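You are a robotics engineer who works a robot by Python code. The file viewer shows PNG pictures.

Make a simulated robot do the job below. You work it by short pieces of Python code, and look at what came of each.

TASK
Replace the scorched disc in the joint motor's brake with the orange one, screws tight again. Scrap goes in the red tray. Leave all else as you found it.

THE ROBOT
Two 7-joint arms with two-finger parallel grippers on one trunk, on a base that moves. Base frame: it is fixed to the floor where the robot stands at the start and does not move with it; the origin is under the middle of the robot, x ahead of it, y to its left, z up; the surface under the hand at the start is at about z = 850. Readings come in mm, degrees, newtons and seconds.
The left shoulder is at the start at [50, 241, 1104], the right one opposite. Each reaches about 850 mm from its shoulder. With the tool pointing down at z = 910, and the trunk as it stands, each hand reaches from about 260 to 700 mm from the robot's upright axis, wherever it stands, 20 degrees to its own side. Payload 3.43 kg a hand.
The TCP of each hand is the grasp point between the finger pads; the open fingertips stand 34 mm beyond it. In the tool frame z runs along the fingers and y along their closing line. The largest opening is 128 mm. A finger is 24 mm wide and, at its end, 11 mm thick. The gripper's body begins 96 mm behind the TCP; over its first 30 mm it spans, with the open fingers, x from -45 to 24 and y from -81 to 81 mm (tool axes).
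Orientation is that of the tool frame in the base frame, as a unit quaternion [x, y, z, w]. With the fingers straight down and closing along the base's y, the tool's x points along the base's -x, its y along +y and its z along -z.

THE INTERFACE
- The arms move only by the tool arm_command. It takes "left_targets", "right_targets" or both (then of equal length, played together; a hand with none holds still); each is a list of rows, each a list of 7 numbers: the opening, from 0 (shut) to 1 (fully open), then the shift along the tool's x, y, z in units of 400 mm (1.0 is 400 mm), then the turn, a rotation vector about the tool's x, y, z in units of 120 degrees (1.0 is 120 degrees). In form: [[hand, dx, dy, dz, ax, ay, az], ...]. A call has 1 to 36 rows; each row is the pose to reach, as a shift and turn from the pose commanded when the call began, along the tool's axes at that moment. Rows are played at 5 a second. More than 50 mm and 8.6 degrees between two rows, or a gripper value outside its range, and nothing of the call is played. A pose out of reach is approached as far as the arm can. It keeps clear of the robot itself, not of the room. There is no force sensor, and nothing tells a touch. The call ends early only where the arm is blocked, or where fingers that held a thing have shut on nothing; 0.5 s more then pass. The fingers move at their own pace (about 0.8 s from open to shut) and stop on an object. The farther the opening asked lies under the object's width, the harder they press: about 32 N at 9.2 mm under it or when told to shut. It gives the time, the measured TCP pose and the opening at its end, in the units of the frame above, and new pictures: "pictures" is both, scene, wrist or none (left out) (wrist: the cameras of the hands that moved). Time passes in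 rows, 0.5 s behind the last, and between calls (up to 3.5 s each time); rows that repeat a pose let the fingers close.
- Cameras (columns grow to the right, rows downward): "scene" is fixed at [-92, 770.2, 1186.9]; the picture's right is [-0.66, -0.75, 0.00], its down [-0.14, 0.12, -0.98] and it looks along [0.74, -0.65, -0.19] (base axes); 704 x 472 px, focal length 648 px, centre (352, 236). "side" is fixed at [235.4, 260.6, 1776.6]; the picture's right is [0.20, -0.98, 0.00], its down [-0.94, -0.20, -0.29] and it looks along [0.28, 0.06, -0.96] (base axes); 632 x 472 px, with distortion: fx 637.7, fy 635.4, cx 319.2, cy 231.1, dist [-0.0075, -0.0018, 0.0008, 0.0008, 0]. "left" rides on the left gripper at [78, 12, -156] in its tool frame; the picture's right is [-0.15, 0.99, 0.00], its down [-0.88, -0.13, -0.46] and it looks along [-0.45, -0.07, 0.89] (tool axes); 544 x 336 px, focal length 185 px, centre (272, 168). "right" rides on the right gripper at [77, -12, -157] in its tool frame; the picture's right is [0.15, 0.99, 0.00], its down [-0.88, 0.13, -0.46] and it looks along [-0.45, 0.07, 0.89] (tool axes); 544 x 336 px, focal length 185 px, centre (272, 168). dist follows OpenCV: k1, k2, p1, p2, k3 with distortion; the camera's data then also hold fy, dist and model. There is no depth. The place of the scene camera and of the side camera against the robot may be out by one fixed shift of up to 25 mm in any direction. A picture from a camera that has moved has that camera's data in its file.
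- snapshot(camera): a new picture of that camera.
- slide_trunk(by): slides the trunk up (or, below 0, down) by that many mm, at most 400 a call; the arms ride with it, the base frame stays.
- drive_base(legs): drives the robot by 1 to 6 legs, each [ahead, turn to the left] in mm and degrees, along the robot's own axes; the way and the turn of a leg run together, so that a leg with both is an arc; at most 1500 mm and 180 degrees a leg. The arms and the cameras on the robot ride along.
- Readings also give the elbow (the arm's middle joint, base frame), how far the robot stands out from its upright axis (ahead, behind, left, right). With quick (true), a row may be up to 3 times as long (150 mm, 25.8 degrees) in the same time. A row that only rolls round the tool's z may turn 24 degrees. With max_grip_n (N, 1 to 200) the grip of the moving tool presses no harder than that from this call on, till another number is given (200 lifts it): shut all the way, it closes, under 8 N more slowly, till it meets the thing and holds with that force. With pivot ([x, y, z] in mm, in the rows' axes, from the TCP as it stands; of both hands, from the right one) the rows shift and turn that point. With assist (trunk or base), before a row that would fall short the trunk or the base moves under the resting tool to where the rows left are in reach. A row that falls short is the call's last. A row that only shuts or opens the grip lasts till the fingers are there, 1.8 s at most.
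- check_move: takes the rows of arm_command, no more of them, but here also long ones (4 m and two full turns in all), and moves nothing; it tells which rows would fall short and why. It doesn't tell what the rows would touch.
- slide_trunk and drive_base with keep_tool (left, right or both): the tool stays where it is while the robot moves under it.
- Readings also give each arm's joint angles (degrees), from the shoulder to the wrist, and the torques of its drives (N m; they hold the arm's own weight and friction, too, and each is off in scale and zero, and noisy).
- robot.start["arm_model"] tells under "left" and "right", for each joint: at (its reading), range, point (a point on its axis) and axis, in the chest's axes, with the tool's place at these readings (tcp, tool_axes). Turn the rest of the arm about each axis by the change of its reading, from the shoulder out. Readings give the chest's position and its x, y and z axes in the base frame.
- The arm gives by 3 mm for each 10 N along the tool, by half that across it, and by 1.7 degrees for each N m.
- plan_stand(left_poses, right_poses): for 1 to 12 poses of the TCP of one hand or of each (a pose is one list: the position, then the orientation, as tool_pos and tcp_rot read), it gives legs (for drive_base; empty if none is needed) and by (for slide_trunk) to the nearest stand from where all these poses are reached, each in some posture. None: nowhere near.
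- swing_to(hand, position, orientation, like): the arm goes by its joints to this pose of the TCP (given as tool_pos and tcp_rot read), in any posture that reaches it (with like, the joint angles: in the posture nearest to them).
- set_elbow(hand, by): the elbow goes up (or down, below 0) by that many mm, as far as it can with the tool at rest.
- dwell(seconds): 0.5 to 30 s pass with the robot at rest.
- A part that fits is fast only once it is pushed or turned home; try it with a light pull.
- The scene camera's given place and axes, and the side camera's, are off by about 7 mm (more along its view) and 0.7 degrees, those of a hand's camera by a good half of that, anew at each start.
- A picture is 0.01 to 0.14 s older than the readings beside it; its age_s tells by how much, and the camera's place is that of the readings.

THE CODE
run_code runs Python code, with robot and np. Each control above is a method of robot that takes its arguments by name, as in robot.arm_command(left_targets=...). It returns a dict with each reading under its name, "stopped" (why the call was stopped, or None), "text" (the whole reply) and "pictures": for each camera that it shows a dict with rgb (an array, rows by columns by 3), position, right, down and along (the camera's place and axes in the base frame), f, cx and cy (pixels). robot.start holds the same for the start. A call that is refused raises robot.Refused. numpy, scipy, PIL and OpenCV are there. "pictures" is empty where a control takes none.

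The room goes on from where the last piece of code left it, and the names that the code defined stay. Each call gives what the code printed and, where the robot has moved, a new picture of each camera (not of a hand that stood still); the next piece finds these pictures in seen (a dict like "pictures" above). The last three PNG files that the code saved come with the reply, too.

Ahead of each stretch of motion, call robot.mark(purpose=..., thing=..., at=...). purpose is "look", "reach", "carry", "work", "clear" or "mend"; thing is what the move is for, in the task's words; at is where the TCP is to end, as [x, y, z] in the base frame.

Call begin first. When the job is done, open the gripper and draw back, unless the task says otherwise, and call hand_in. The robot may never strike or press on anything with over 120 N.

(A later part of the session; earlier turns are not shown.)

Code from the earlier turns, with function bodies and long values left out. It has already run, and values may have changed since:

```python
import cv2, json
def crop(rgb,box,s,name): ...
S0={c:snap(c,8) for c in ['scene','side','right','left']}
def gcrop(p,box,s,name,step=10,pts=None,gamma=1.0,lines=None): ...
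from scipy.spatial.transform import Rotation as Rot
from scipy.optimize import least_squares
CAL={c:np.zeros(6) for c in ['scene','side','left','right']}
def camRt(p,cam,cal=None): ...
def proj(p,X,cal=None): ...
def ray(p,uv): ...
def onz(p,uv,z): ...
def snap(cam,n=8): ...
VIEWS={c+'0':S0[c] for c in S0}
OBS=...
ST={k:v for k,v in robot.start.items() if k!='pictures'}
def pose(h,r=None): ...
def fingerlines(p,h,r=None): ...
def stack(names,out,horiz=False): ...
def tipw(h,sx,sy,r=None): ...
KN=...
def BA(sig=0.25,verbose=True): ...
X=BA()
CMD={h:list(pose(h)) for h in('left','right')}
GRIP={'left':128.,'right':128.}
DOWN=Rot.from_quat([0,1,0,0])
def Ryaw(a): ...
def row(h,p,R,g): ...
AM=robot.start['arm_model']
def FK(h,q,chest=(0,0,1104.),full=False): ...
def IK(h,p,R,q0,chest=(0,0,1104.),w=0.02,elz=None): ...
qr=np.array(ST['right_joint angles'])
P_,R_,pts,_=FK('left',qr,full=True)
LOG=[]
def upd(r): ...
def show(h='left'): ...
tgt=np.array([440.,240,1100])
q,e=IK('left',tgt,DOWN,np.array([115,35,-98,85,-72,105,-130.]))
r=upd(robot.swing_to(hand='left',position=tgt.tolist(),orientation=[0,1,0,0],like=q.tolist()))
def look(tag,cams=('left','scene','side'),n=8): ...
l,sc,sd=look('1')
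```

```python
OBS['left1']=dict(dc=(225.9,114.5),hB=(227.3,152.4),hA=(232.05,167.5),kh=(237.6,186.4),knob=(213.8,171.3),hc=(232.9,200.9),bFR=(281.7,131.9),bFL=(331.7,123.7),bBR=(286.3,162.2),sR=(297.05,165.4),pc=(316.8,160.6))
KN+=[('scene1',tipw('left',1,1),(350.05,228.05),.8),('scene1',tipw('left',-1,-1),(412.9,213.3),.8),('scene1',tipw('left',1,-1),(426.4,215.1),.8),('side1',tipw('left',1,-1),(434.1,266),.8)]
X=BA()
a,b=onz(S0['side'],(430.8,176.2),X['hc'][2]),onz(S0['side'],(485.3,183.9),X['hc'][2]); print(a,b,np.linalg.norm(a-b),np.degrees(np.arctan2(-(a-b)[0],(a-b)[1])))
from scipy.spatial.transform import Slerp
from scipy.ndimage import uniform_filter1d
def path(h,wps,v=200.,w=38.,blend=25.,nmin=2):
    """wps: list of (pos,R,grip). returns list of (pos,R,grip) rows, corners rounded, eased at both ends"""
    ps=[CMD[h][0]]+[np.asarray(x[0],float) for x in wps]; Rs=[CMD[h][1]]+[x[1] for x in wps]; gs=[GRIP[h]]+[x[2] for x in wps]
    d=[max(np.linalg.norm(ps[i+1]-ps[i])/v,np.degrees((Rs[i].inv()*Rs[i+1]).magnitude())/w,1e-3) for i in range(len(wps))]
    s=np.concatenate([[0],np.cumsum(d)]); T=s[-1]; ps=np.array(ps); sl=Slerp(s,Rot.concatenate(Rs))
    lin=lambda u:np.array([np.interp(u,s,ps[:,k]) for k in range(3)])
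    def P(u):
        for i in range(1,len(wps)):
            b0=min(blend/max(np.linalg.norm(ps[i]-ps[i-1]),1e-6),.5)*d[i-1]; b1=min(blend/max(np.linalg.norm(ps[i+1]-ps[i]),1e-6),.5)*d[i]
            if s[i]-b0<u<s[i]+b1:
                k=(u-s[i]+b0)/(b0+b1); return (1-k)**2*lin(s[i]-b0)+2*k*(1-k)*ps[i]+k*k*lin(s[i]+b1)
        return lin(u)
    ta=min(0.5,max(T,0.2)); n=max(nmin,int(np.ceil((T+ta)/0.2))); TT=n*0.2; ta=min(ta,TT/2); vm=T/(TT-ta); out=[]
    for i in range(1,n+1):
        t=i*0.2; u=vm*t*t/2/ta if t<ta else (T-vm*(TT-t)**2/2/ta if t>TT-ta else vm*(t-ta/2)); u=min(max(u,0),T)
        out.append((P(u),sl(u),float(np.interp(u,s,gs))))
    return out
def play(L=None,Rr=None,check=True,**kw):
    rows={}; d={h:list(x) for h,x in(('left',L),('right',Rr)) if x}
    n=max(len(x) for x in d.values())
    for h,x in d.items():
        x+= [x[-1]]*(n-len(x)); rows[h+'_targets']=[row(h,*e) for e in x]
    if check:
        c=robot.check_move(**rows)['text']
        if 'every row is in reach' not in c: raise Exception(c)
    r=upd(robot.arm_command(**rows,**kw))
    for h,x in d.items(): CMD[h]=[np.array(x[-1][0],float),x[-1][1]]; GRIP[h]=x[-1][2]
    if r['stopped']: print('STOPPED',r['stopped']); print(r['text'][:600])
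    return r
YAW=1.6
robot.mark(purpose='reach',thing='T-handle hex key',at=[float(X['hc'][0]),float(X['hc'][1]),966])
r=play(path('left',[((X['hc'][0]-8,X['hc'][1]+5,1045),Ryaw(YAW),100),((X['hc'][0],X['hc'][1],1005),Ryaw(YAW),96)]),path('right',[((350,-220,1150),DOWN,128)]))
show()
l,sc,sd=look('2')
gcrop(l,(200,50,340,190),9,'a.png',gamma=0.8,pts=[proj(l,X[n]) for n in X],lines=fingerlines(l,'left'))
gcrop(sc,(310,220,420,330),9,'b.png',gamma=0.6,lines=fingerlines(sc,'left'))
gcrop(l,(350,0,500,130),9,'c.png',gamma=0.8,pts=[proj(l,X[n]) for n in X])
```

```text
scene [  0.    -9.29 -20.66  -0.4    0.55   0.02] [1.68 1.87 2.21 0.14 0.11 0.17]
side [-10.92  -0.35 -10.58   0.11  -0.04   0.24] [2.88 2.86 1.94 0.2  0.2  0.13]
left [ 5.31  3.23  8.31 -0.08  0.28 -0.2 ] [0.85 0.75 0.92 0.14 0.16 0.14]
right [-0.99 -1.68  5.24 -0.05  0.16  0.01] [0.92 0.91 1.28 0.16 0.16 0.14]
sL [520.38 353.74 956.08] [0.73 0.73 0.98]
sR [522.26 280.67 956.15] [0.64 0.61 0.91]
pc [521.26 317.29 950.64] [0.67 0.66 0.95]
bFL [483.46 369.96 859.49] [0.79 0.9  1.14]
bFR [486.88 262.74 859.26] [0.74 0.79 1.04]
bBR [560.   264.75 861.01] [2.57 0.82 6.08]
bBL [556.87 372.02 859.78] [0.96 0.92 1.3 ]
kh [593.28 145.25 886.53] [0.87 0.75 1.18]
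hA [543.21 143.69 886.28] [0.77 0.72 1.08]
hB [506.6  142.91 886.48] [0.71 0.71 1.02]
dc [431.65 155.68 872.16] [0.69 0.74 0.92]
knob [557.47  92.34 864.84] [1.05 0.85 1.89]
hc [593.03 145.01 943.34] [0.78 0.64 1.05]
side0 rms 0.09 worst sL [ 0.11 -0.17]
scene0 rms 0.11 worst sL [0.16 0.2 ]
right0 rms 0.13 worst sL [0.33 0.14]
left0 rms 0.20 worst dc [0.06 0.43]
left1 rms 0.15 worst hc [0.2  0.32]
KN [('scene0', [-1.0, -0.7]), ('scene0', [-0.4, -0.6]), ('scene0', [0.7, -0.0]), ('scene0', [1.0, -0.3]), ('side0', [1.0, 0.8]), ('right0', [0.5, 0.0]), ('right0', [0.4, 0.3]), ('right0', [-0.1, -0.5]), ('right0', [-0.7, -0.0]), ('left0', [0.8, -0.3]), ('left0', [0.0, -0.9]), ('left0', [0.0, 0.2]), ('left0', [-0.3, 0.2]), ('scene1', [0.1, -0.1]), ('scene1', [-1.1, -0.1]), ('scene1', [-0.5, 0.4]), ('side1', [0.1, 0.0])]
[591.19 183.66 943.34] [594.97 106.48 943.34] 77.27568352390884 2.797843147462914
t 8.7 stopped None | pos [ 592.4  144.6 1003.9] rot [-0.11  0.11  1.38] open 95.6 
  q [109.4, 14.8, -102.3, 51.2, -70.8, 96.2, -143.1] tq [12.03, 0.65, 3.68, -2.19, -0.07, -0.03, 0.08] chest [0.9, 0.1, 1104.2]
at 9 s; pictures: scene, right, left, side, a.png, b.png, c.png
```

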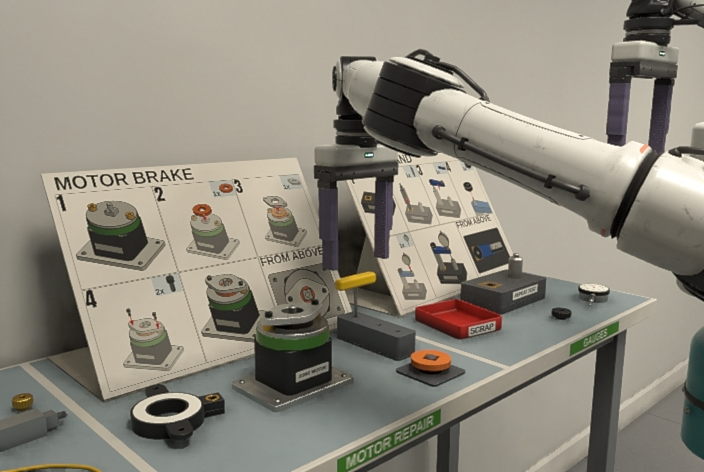

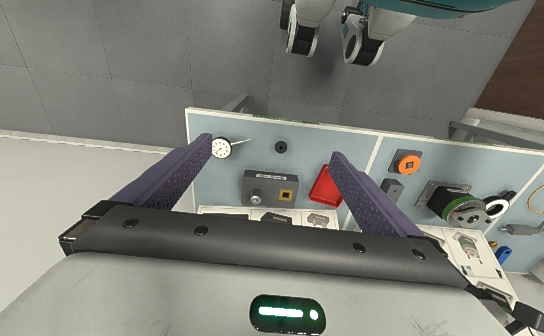

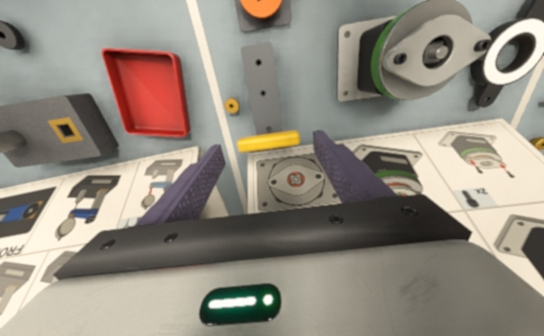

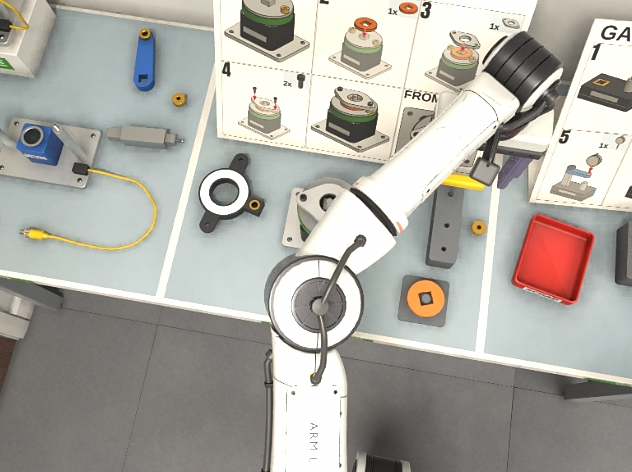

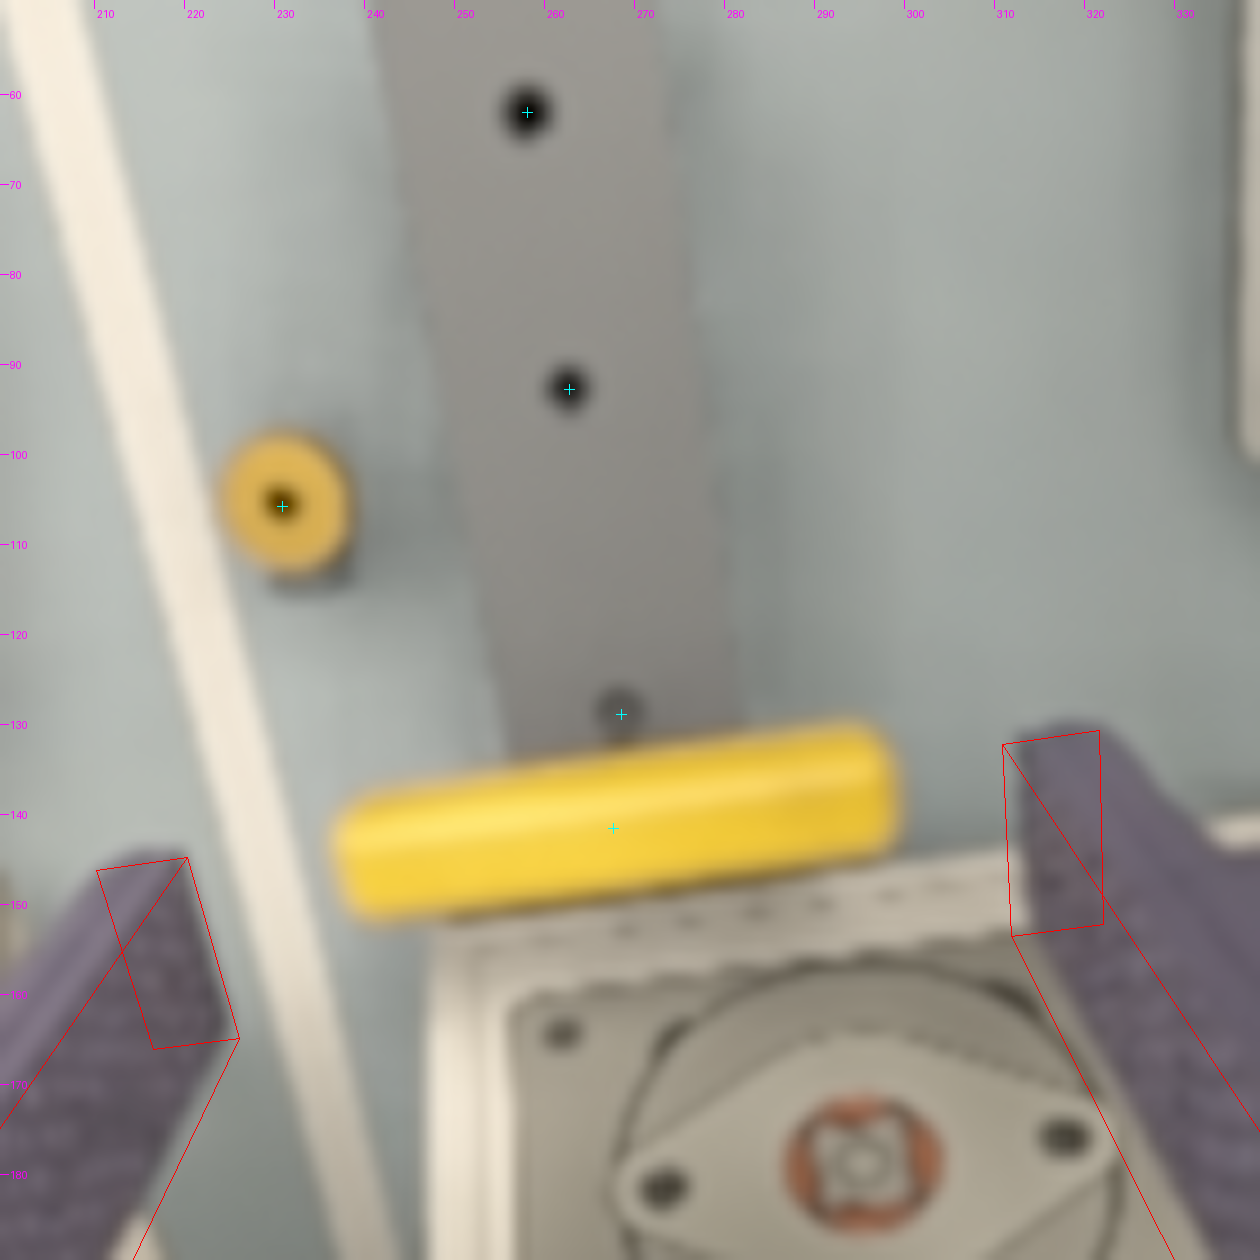

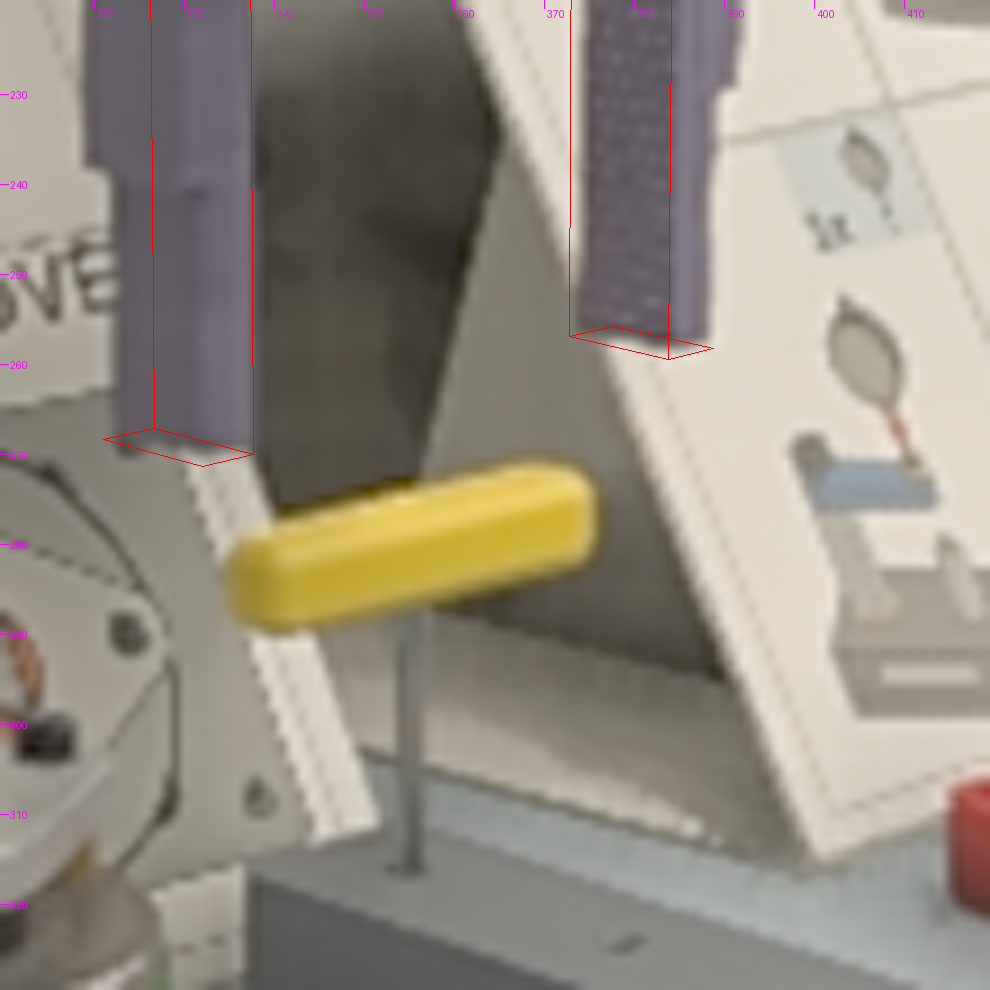

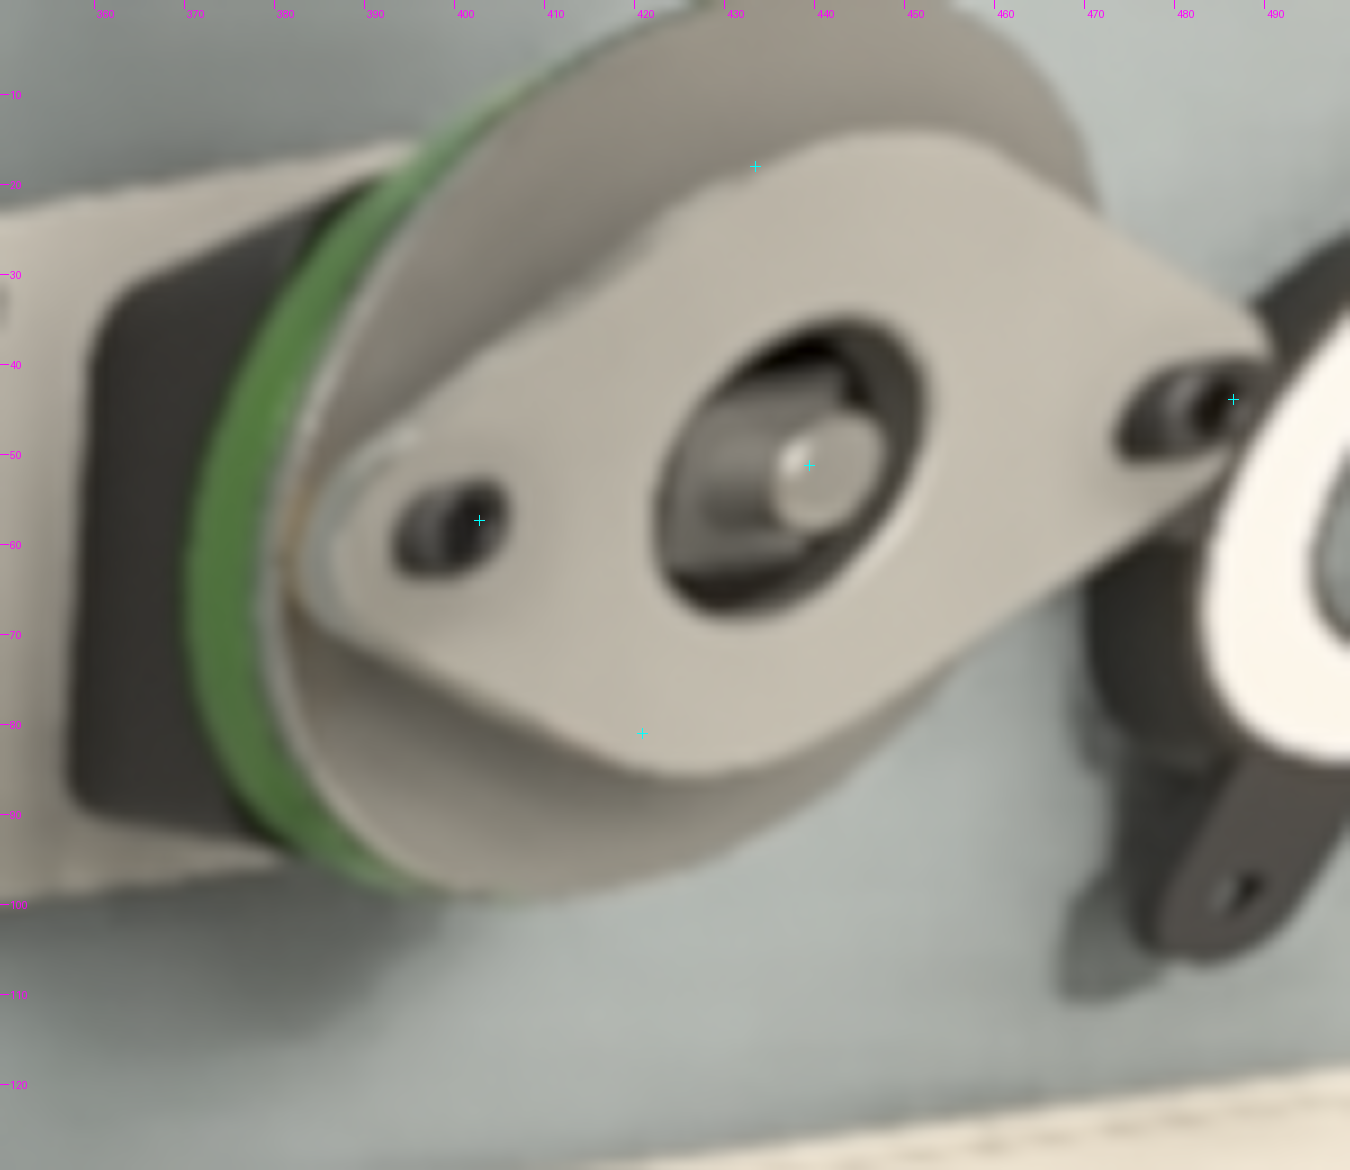

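```python
def gray(p): return p['f32'].mean(2)
def blob(p,uv,r=4,sign=-1):
    g=gray(p); u,v=uv
    for it in range(2):
        x0,y0=int(round(u)),int(round(v)); yy,xx=np.mgrid[y0-r:y0+r+1,x0-r:x0+r+1]; a=g[yy,xx]; m=((xx-u)**2+(yy-v)**2)<=(r+.3)**2
        def f(x):
            dx,dy=xx-x[0],yy-x[1]; e=(dx/x[2])**2+(dy/x[3])**2+x[8]*dx*dy
            return (x[4]+x[6]*dx+x[7]*dy+x[5]*np.exp(-.5*np.abs(e)**1.3)-a)[m]
        s=least_squares(f,[u,v,r/2.5,r/2.5,np.median(a),sign*60,0,0,0]); u,v=s.x[:2]
    return (round(float(u),2),round(float(v),2))
# mount of the left camera as the readings give it
def rawcam(p):
    R=np.stack([p['right'],p['down'],p['along']],1); return np.array(p['position']),Rot.from_matrix(R)
S0['left']['st']={k:v for k,v in robot.start.items() if k!='pictures'}
def mountstats():
    ts=[];Rs=[]
    for k,p in VIEWS.items():
        if p['cam']=='left':
            t,R=pose('left',p['st']); c,Rc=rawcam(p); ts.append(Rc.inv().apply(t-c)); Rs.append(Rc.inv()*R)
    return np.array(ts),Rot.concatenate(Rs)
ts,Rs=mountstats(); print(ts); print(np.degrees((Rs.mean().inv()*Rs).as_rotvec()))
o={}
for n in['hA','hB','knob','bFR','bBR']:
    o[n]=blob(l,proj(l,X[n]),5 if n in('hA','hB') else 4); print(n,o[n],proj(l,X[n]))
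o.update(kh=(268.45,128.8),hc=(267.9,141.0),pc=(437.4,51.5))
OBS['left2']=o
for v in['left1','side0']:
    for n in['hA','hB','knob','bFR','bBR','bFL']:
        b=blob(VIEWS[v],OBS[v][n],3 if v=='left1' else 4); print(v,n,OBS[v][n],b)
rr=snap('right'); VIEWS['right2']=rr
gcrop(rr,(375,140,525,240),9,'a.png',gamma=0.8,pts=[proj(rr,X[n]) for n in X])
```

```text
[[  2.1   -1.74 175.54]
 [  0.08  -1.14 176.38]
 [  1.1   -0.53 176.88]]
[[ 0.06 -0.06  0.01]
 [-0.    0.07  0.02]
 [-0.06 -0.01 -0.03]]
hA (262.67, 92.65) [262.74  92.8 ]
hB (258.13, 62.0) [258.07  61.99]
knob (230.83, 105.44) [230.87 105.83]
bFR (346.96, 34.21) [347.52  33.43]
bBR (345.37, 92.85) [345.99  92.82]
left1 hA (232.05, 167.5) (232.09, 167.57)
left1 hB (227.3, 152.4) (227.37, 152.34)
left1 knob (213.8, 171.3) (213.65, 171.51)
left1 bFR (281.7, 131.9) (281.88, 132.02)
left1 bBR (286.3, 162.2) (286.38, 162.22)
left1 bFL (331.7, 123.7) (331.77, 123.87)
side0 hA (446.25, 225) (446.33, 225.12)
side0 hB (443.25, 248.5) (443.24, 248.66)
side0 knob (478.6, 226.9) (478.59, 226.91)
side0 bFR (359, 250.2) (358.96, 250.24)
side0 bBR (366.6, 204.75) (366.62, 204.89)
side0 bFL (289, 238.75) (289.05, 238.78)
at 9 s; pictures: a.png
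```

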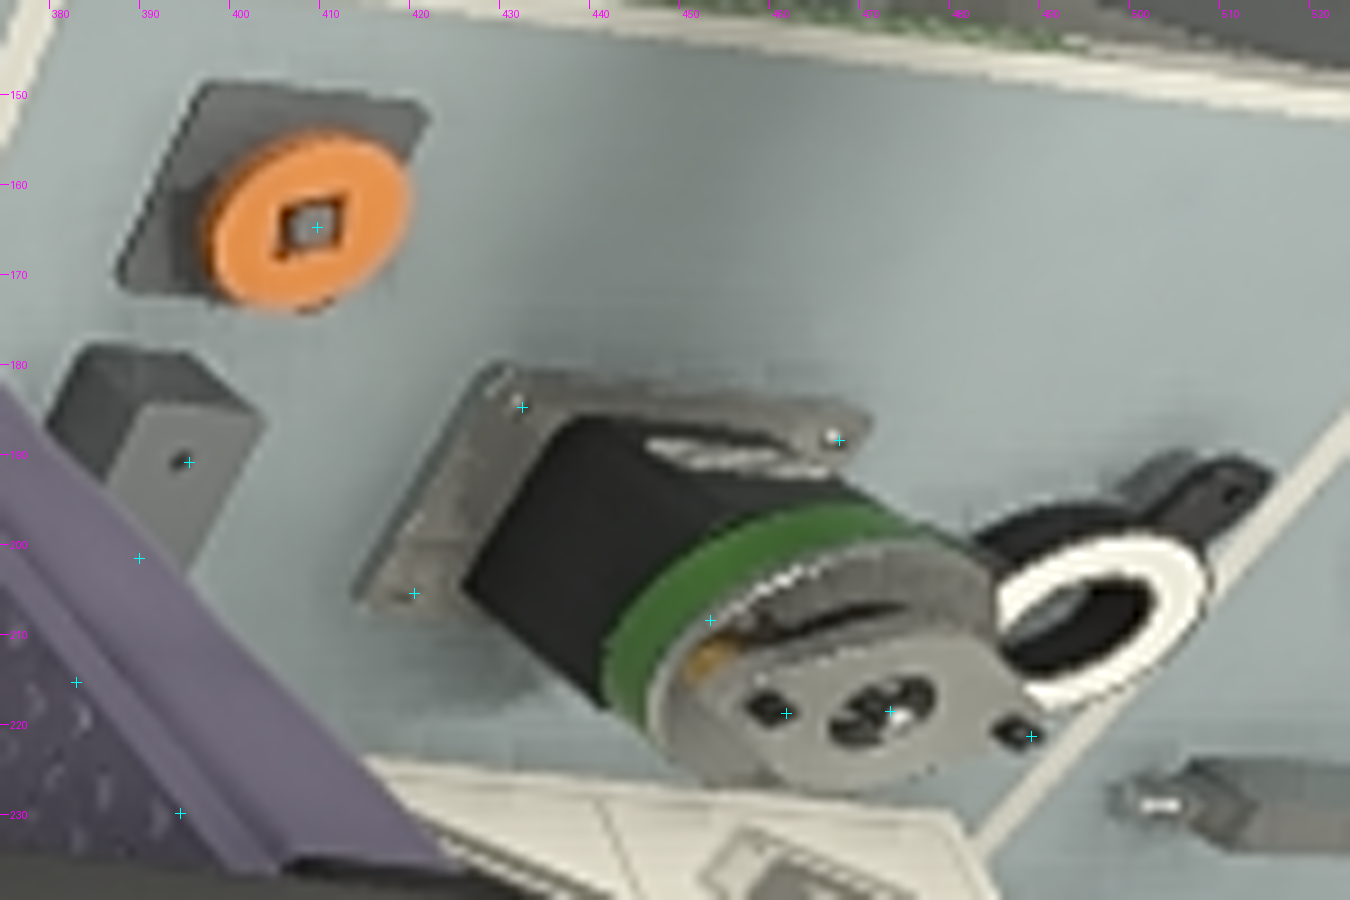

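```python
OBS['left2'].update(sR=(401.3,57.1),sL=(484.5,44.0))
OBS['right2']=dict(dc=(409.2,164.7),hB=(394.6,190.7),pc=(472.5,218.7),sR=(460.5,218.5),sL=(488.2,221.2))
for v in['left1','side0']:
    for n in['hA','hB','knob','bFR','bBR','bFL']: OBS[v][n]=blob(VIEWS[v],OBS[v][n],3 if v=='left1' else 4)
st0=S0['left']['st']
for c in S0: S0[c]['st']=st0
ts,Rs=mountstats(); MT,MR=ts.mean(0),Rs.mean()
def toolpose(p):
    c,Rc=rawcam(p); return c+Rc.apply(MT),Rc*MR
# finger corner observations: view, hand, sx, sy, uv, sigma
FO=[('scene0','left',-1,-1,(549.5,187.2),.7),('scene0','left',1,-1,(572.8,189.5),.7),('scene0','left',1,1,(484.8,203),.7),('scene0','right',1,1,(525,152.3),1),('side0','right',1,1,(545.5,332.7),1.2),
('right0','right',1,-1,(211.5,133.5),1),('right0','right',-1,-1,(211.5,154.4),1),('right0','right',1,1,(332.1,150.9),1),('right0','right',-1,1,(326.5,169.9),1),
('left0','left',1,-1,(205.2,145.9),.6),('left0','left',-1,-1,(211.4,165.9),.6),('left0','left',1,1,(328.1,128.4),.6),('left0','left',-1,1,(328.5,150.2),.6),
('scene1','left',1,1,(350.05,228.05),.5),('scene1','left',-1,-1,(412.9,213.3),.5),('scene1','left',1,-1,(426.4,215.1),.5),('side1','left',1,-1,(434.1,266),.6),
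('scene2','left',1,1,(337.7,269.6),.5),('scene2','left',-1,-1,(373.9,255.6),.5),('scene2','left',1,-1,(384.6,258.1),.5),
('left2','left',1,-1,(219.7,144.2),.6),('left2','left',-1,-1,(225.3,164.2),.6),('left2','left',1,1,(311.9,131.1),.6),('left2','left',-1,1,(313.6,152.8),.6)]
FP=np.array([12.,0,34])
def fingerw(v,h,sx,sy,fp):
    st=VIEWS[v]['st']; tag=v[len(VIEWS[v]['cam']):]
    t,R=toolpose(VIEWS['left'+tag]) if h=='left' else pose(h,st)
    return t+R.apply([fp[0]*sx,sy*(st[h+'_opening']/2+fp[1]),fp[2]])
def BA(sig=0.2,verbose=True):
    global FP
    from collections import Counter
    cnt=Counter(n for v in OBS for n in OBS[v]); names=[n for n in cnt if cnt[n]>1]
    X0=[]
    for n in names:
        A=np.zeros((3,3));b=np.zeros(3)
        for v in OBS:
            if n in OBS[v]:
                t,d=ray(VIEWS[v],OBS[v][n]); M=np.eye(3)-np.outer(d,d); A+=M;b+=M@t
        X0.append(np.linalg.solve(A,b))
    cams=list(CAL)
    pri={'scene':[14]*3+[.6]*3,'side':[14]*3+[.6]*3,'left':[3,3,6]+[.35]*3,'right':[3,3,6]+[.35]*3}
    def un(x): return {c:x[6*i:6*i+6] for i,c in enumerate(cams)},dict(zip(names,x[27:].reshape(-1,3)))
    def f(x):
        cal,X=un(x); r=[cal[c]/pri[c] for c in cams]+[(x[24:27]-[12,0,34])/[1,1.5,.7]]
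        for v in OBS:
            ns=[n for n in OBS[v] if n in X]
            r.append(((proj(VIEWS[v],np.array([X[n] for n in ns]),cal)-np.array([OBS[v][n] for n in ns]))/sig).ravel())
        for v,h,sx,sy,uv,sg in FO: r.append((proj(VIEWS[v],fingerw(v,h,sx,sy,x[24:27]),cal)-uv)/sg)
        return np.concatenate(r)
    s=least_squares(f,np.concatenate([CAL[c] for c in cams]+[FP]+X0),loss='soft_l1',f_scale=2)
    cal,X=un(s.x); sd=np.sqrt(np.diag(np.linalg.inv(s.jac.T@s.jac))); scal,sX=un(sd); FP=s.x[24:27]
    CAL.update(cal)
    if verbose:
        for c in cams: print(c,cal[c],scal[c])
        print('FP',FP,sd[24:27])
        for n in names: print(n,X[n],sX[n])
        for v in OBS:
            e={n:proj(VIEWS[v],X[n])-OBS[v][n] for n in OBS[v] if n in X}
            w=max(e,key=lambda n:np.linalg.norm(e[n])); print(v,'rms %.2f'%np.sqrt(np.mean(np.square(list(e.values())))),'worst',w,e[w])
        print('FO',[ (v,(proj(VIEWS[v],fingerw(v,h,sx,sy,FP))-uv).round(1).tolist()) for v,h,sx,sy,uv,sg in FO])
    return X
X=BA()
def yellow(p,box):
    x0,y0,x1,y1=box; a=p['f32'][y0:y1,x0:x1]; s=8
    a=cv2.resize((a[...,0]+a[...,1])/2-a[...,2],None,fx=s,fy=s,interpolation=cv2.INTER_CUBIC)
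    cs,_=cv2.findContours((a>70).astype(np.uint8),cv2.RETR_EXTERNAL,cv2.CHAIN_APPROX_NONE); c=max(cs,key=len)[:,0]
    return (c+.5)/s-.5+[x0,y0]
for p,box in[(l,(230,125,305,158)),(S0['side'],(425,165,492,195))]:
    c=yellow(p,box); W=np.array([onz(p,u,X['hc'][2]) for u in c[::3]])[:,:2]; d=W-X['hc'][:2]
    for sgn in(-1,1):
        m=(abs(d[:,1])<28)&(d[:,0]*sgn>0); k=np.polyfit(d[m,1],d[m,0],1); print('edge yaw',-np.degrees(k[0]),k[1])
    print(d[:,1].min(),d[:,1].max())
print(toolpose(l)[0],np.degrees((toolpose(l)[1]*DOWN.inv()).as_rotvec()),CMD['left'][0])
```

```text
scene [ -2.46  -9.69 -24.57  -0.47   0.67  -0.08] [1.02 1.3  1.28 0.08 0.07 0.11]
side [-11.9   -2.88 -13.93  -0.07  -0.04   0.3 ] [2.18 2.03 1.52 0.13 0.14 0.09]
left [ 4.55  5.37  7.52  0.33  0.44 -0.1 ] [0.41 0.47 0.77 0.07 0.08 0.09]
right [-1.5  -1.27  2.21  0.08  0.14 -0.03] [0.72 0.89 1.3  0.11 0.1  0.06]
FP [11.95  1.21 34.  ] [0.19 0.21 0.69]
sL [520.39 355.05 955.12] [0.39 0.41 0.86]
sR [522.28 281.26 954.94] [0.36 0.32 0.83]
pc [521.48 318.1  949.53] [0.37 0.36 0.84]
bFL [483.05 371.26 858.14] [0.52 0.46 0.94]
bFR [486.55 263.57 857.79] [0.41 0.4  0.85]
bBR [559.9  265.38 859.2 ] [0.46 0.44 1.21]
bBL [556.9  373.17 858.19] [0.63 0.51 1.  ]
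kh [593.37 145.25 885.04] [0.39 0.33 0.9 ]
hA [542.93 143.69 884.96] [0.35 0.33 0.87]
hB [506.16 142.94 885.08] [0.34 0.34 0.84]
dc [430.9  155.93 871.02] [0.4  0.41 0.83]
knob [556.71  92.31 864.6 ] [0.44 0.42 1.31]
hc [593.18 145.09 942.2 ] [0.36 0.28 0.88]
side0 rms 0.08 worst bBL [0.12 0.17]
scene0 rms 0.12 worst dc [0.22 0.07]
right0 rms 0.17 worst hc [-0.25 -0.42]
left0 rms 0.27 worst dc [-0.03  0.64]
left1 rms 0.18 worst hc [0.3  0.37]
left2 rms 0.09 worst sR [0.03 0.29]
right2 rms 0.18 worst sR [0.36 0.09]
FO [('scene0', [-0.4, -0.2]), ('scene0', [-0.1, -0.1]), ('scene0', [0.5, 0.4]), ('scene0', [0.2, -0.0]), ('side0', [-0.3, 0.2]), ('right0', [0.8, 0.4]), ('right0', [0.7, 0.3]), ('right0', [0.5, 0.1]), ('right0', [0.0, 0.2]), ('left0', [-0.6, -0.0]), ('left0', [-0.3, -0.1]), ('left0', [-0.1, 0.1]), ('left0', [-0.4, -0.1]), ('scene1', [-0.8, -0.4]), ('scene1', [-0.9, -0.5]), ('scene1', [-0.3, 0.0]), ('side1', [0.7, -0.2]), ('scene2', [-0.1, -0.2]), ('scene2', [-0.2, 0.4]), ('scene2', [0.1, 0.4]), ('left2', [-0.3, -0.4]), ('left2', [-0.1, -0.3]), ('left2', [0.2, -0.3]), ('left2', [-0.5, -0.7])]
edge yaw 1.5524025217749777 -9.271617721004915
edge yaw 1.2350642764224997 9.916798366516938
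-38.534044045655776 37.936046585334935
edge yaw 1.9328177452951727 -10.304452026048612
edge yaw 1.5752159142376703 10.450768974582106
-38.7518608937844 38.54933119101577
[ 591.58  144.69 1004.17] [-0.17  0.12  1.34] [ 593.03  145.01 1005.  ]
at 9 s; pictures: none, as the robot has not moved
```

```python
KEYP=np.array([594.0,145.3,963.0]); YAW=1.6
robot.mark(purpose='reach',thing='T-handle hex key',at=KEYP.tolist())
rows=path('left',[(KEYP,Ryaw(YAW),88)],v=80)
rows+=[(KEYP,Ryaw(YAW),80),(KEYP,Ryaw(YAW),72),(KEYP,Ryaw(YAW),55)]
r=play(rows); show()
l,sc,sd=look('3')
def tp(l):
    t,R=toolpose(l); print('tool',t,np.degrees((R*DOWN.inv()).as_rotvec()),'minus cmd',t-l['cmd'][0],np.degrees((R*l['cmd'][1].inv()).as_rotvec()))
tp(l)
gcrop(l,(200,90,340,190),9,'a.png',gamma=0.8,pts=[proj(l,X[n]) for n in X],lines=fingerlines(l,'left'))
gcrop(sc,(310,230,420,330),9,'b.png',gamma=0.6,lines=fingerlines(sc,'left'),pts=[proj(sc,X[n]) for n in X])
```

```text
t 11.6 stopped None | pos [594.1 145.4 962.8] rot [0.23 0.11 1.49] open 75.1 
  q [105.8, 16.1, -103.2, 54.1, -72.7, 92.2, -142.1] tq [12.24, -0.1, 3.62, -2.1, 0.03, -0.04, 0.07] chest [0.9, 0.1, 1104.2]
tool [594.12 145.66 961.4 ] [0.09 0.29 1.39] minus cmd [ 0.12  0.36 -1.6 ] [ 0.08  0.29 -0.21]
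at 12 s; pictures: scene, left, side, a.png, b.png
```

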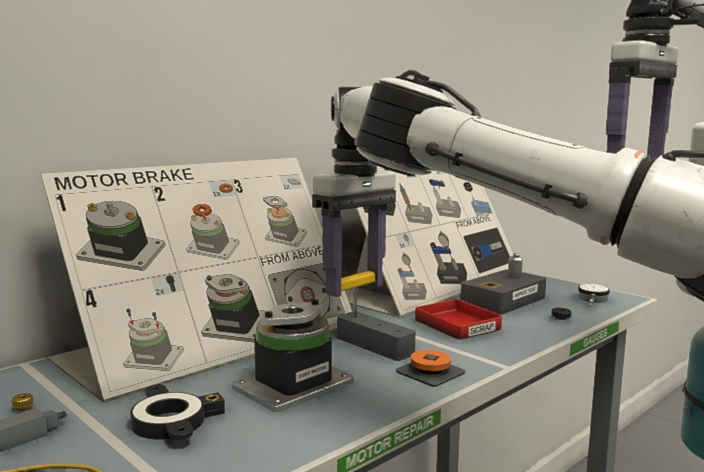

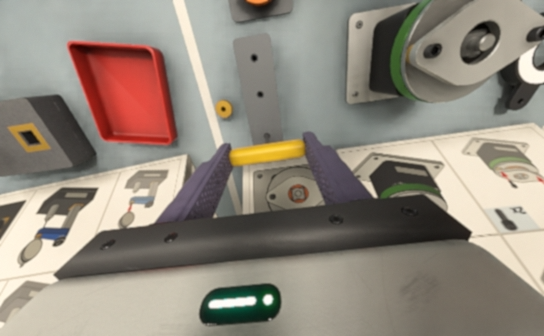

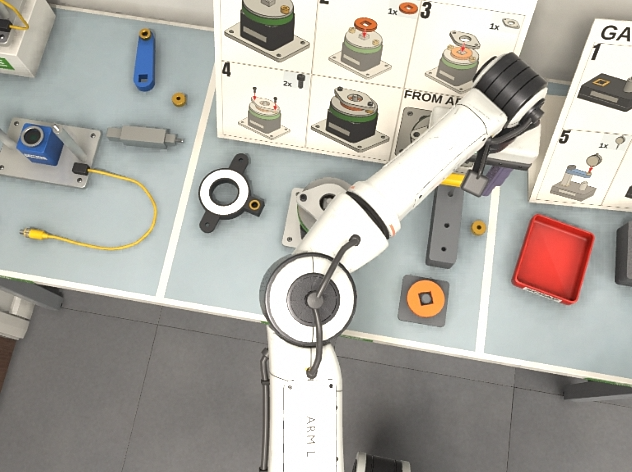

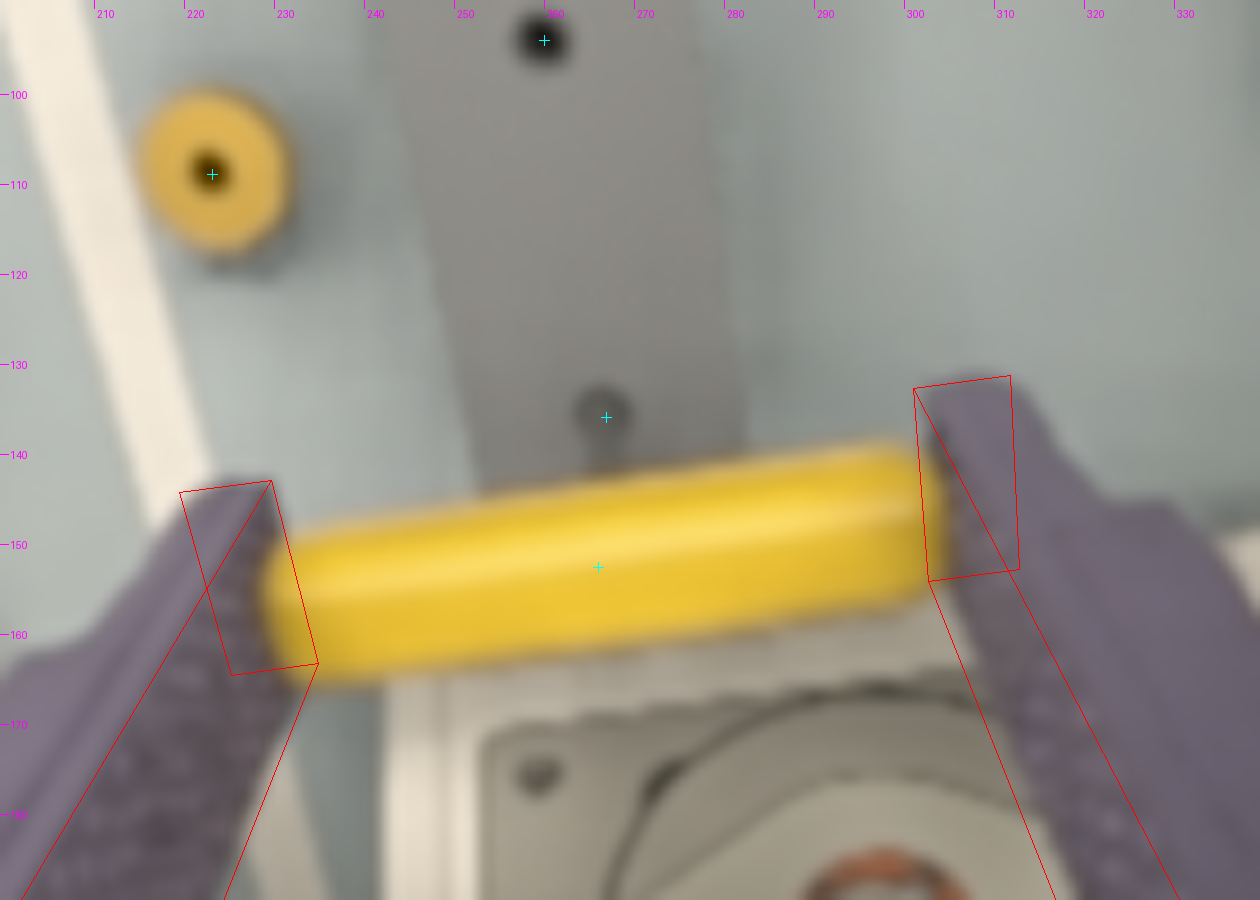

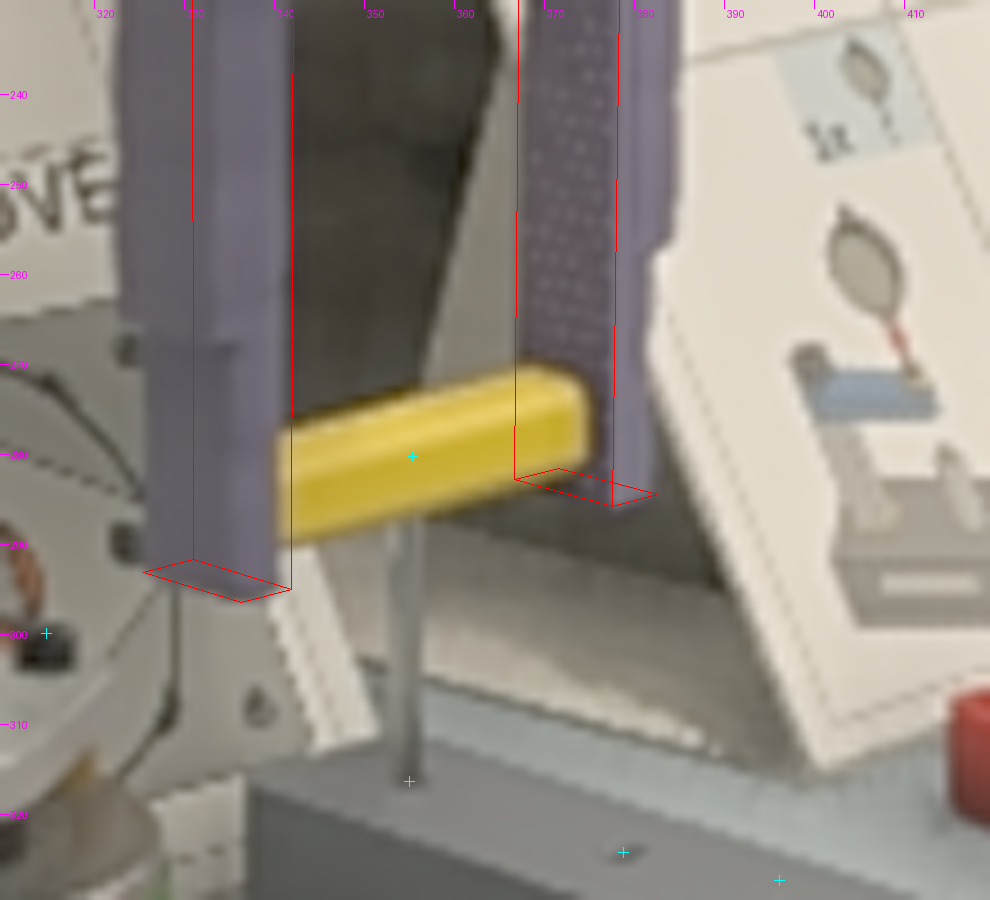

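```python
o={n:blob(l,proj(l,X[n]),6 if n in('hA','hB') else 4) for n in['hA','hB','knob','bFR','bBR']}; o['kh']=(266.5,135.4); OBS['left3']=o
print({n:(o[n],(proj(l,X[n])-o[n]).round(2).tolist()) for n in o})
KEYPOSE=toolpose(l)
hov=np.array([X['sR'][0],X['sR'][1],1080])
robot.mark(purpose='carry',thing='T-handle hex key to the right screw',at=hov.tolist())
rows=path('left',[(KEYP+[0,0,75],Ryaw(YAW),55),((565,200,1088),Ryaw(YAW),55),(hov,Ryaw(YAW),55)],v=130,blend=30)
r=play(rows); show()
l,sc,sd=look('4'); tp(l)
gcrop(l,(225,95,335,175),12,'a.png',gamma=0.8,pts=[proj(l,X[n]) for n in X])
gcrop(sc,(255,190,365,330),9,'b.png',gamma=0.7,lines=fingerlines(sc,'left'),pts=[proj(sc,X[n]) for n in X])
```

```text
{'hA': ((259.81, 93.92), [0.16, 0.11]), 'hB': ((253.78, 57.47), [0.48, 0.01]), 'knob': ((222.91, 108.61), [0.22, 0.25]), 'bFR': ((357.73, 23.98), [1.8, 0.81]), 'bBR': ((355.63, 93.93), [0.49, 0.26]), 'kh': ((266.5, 135.4), [0.42, 0.51])}
t 14.4 stopped None | pos [ 523.1  282.4 1081.4] rot [0.11 0.11 1.49] open 75.1 
  q [120.4, 38.7, -100.9, 70.8, -70.3, 105.7, -146.1] tq [10.15, -3.66, 4.22, -2.39, -0.05, 0.06, 0.04] chest [0.9, 0.1, 1104.2]
tool [ 523.18  281.55 1080.5 ] [-0.03  0.23  1.4 ] minus cmd [0.9  0.28 0.5 ] [-0.04  0.23 -0.2 ]
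at 14 s; pictures: scene, left, side, a.png, b.png
```

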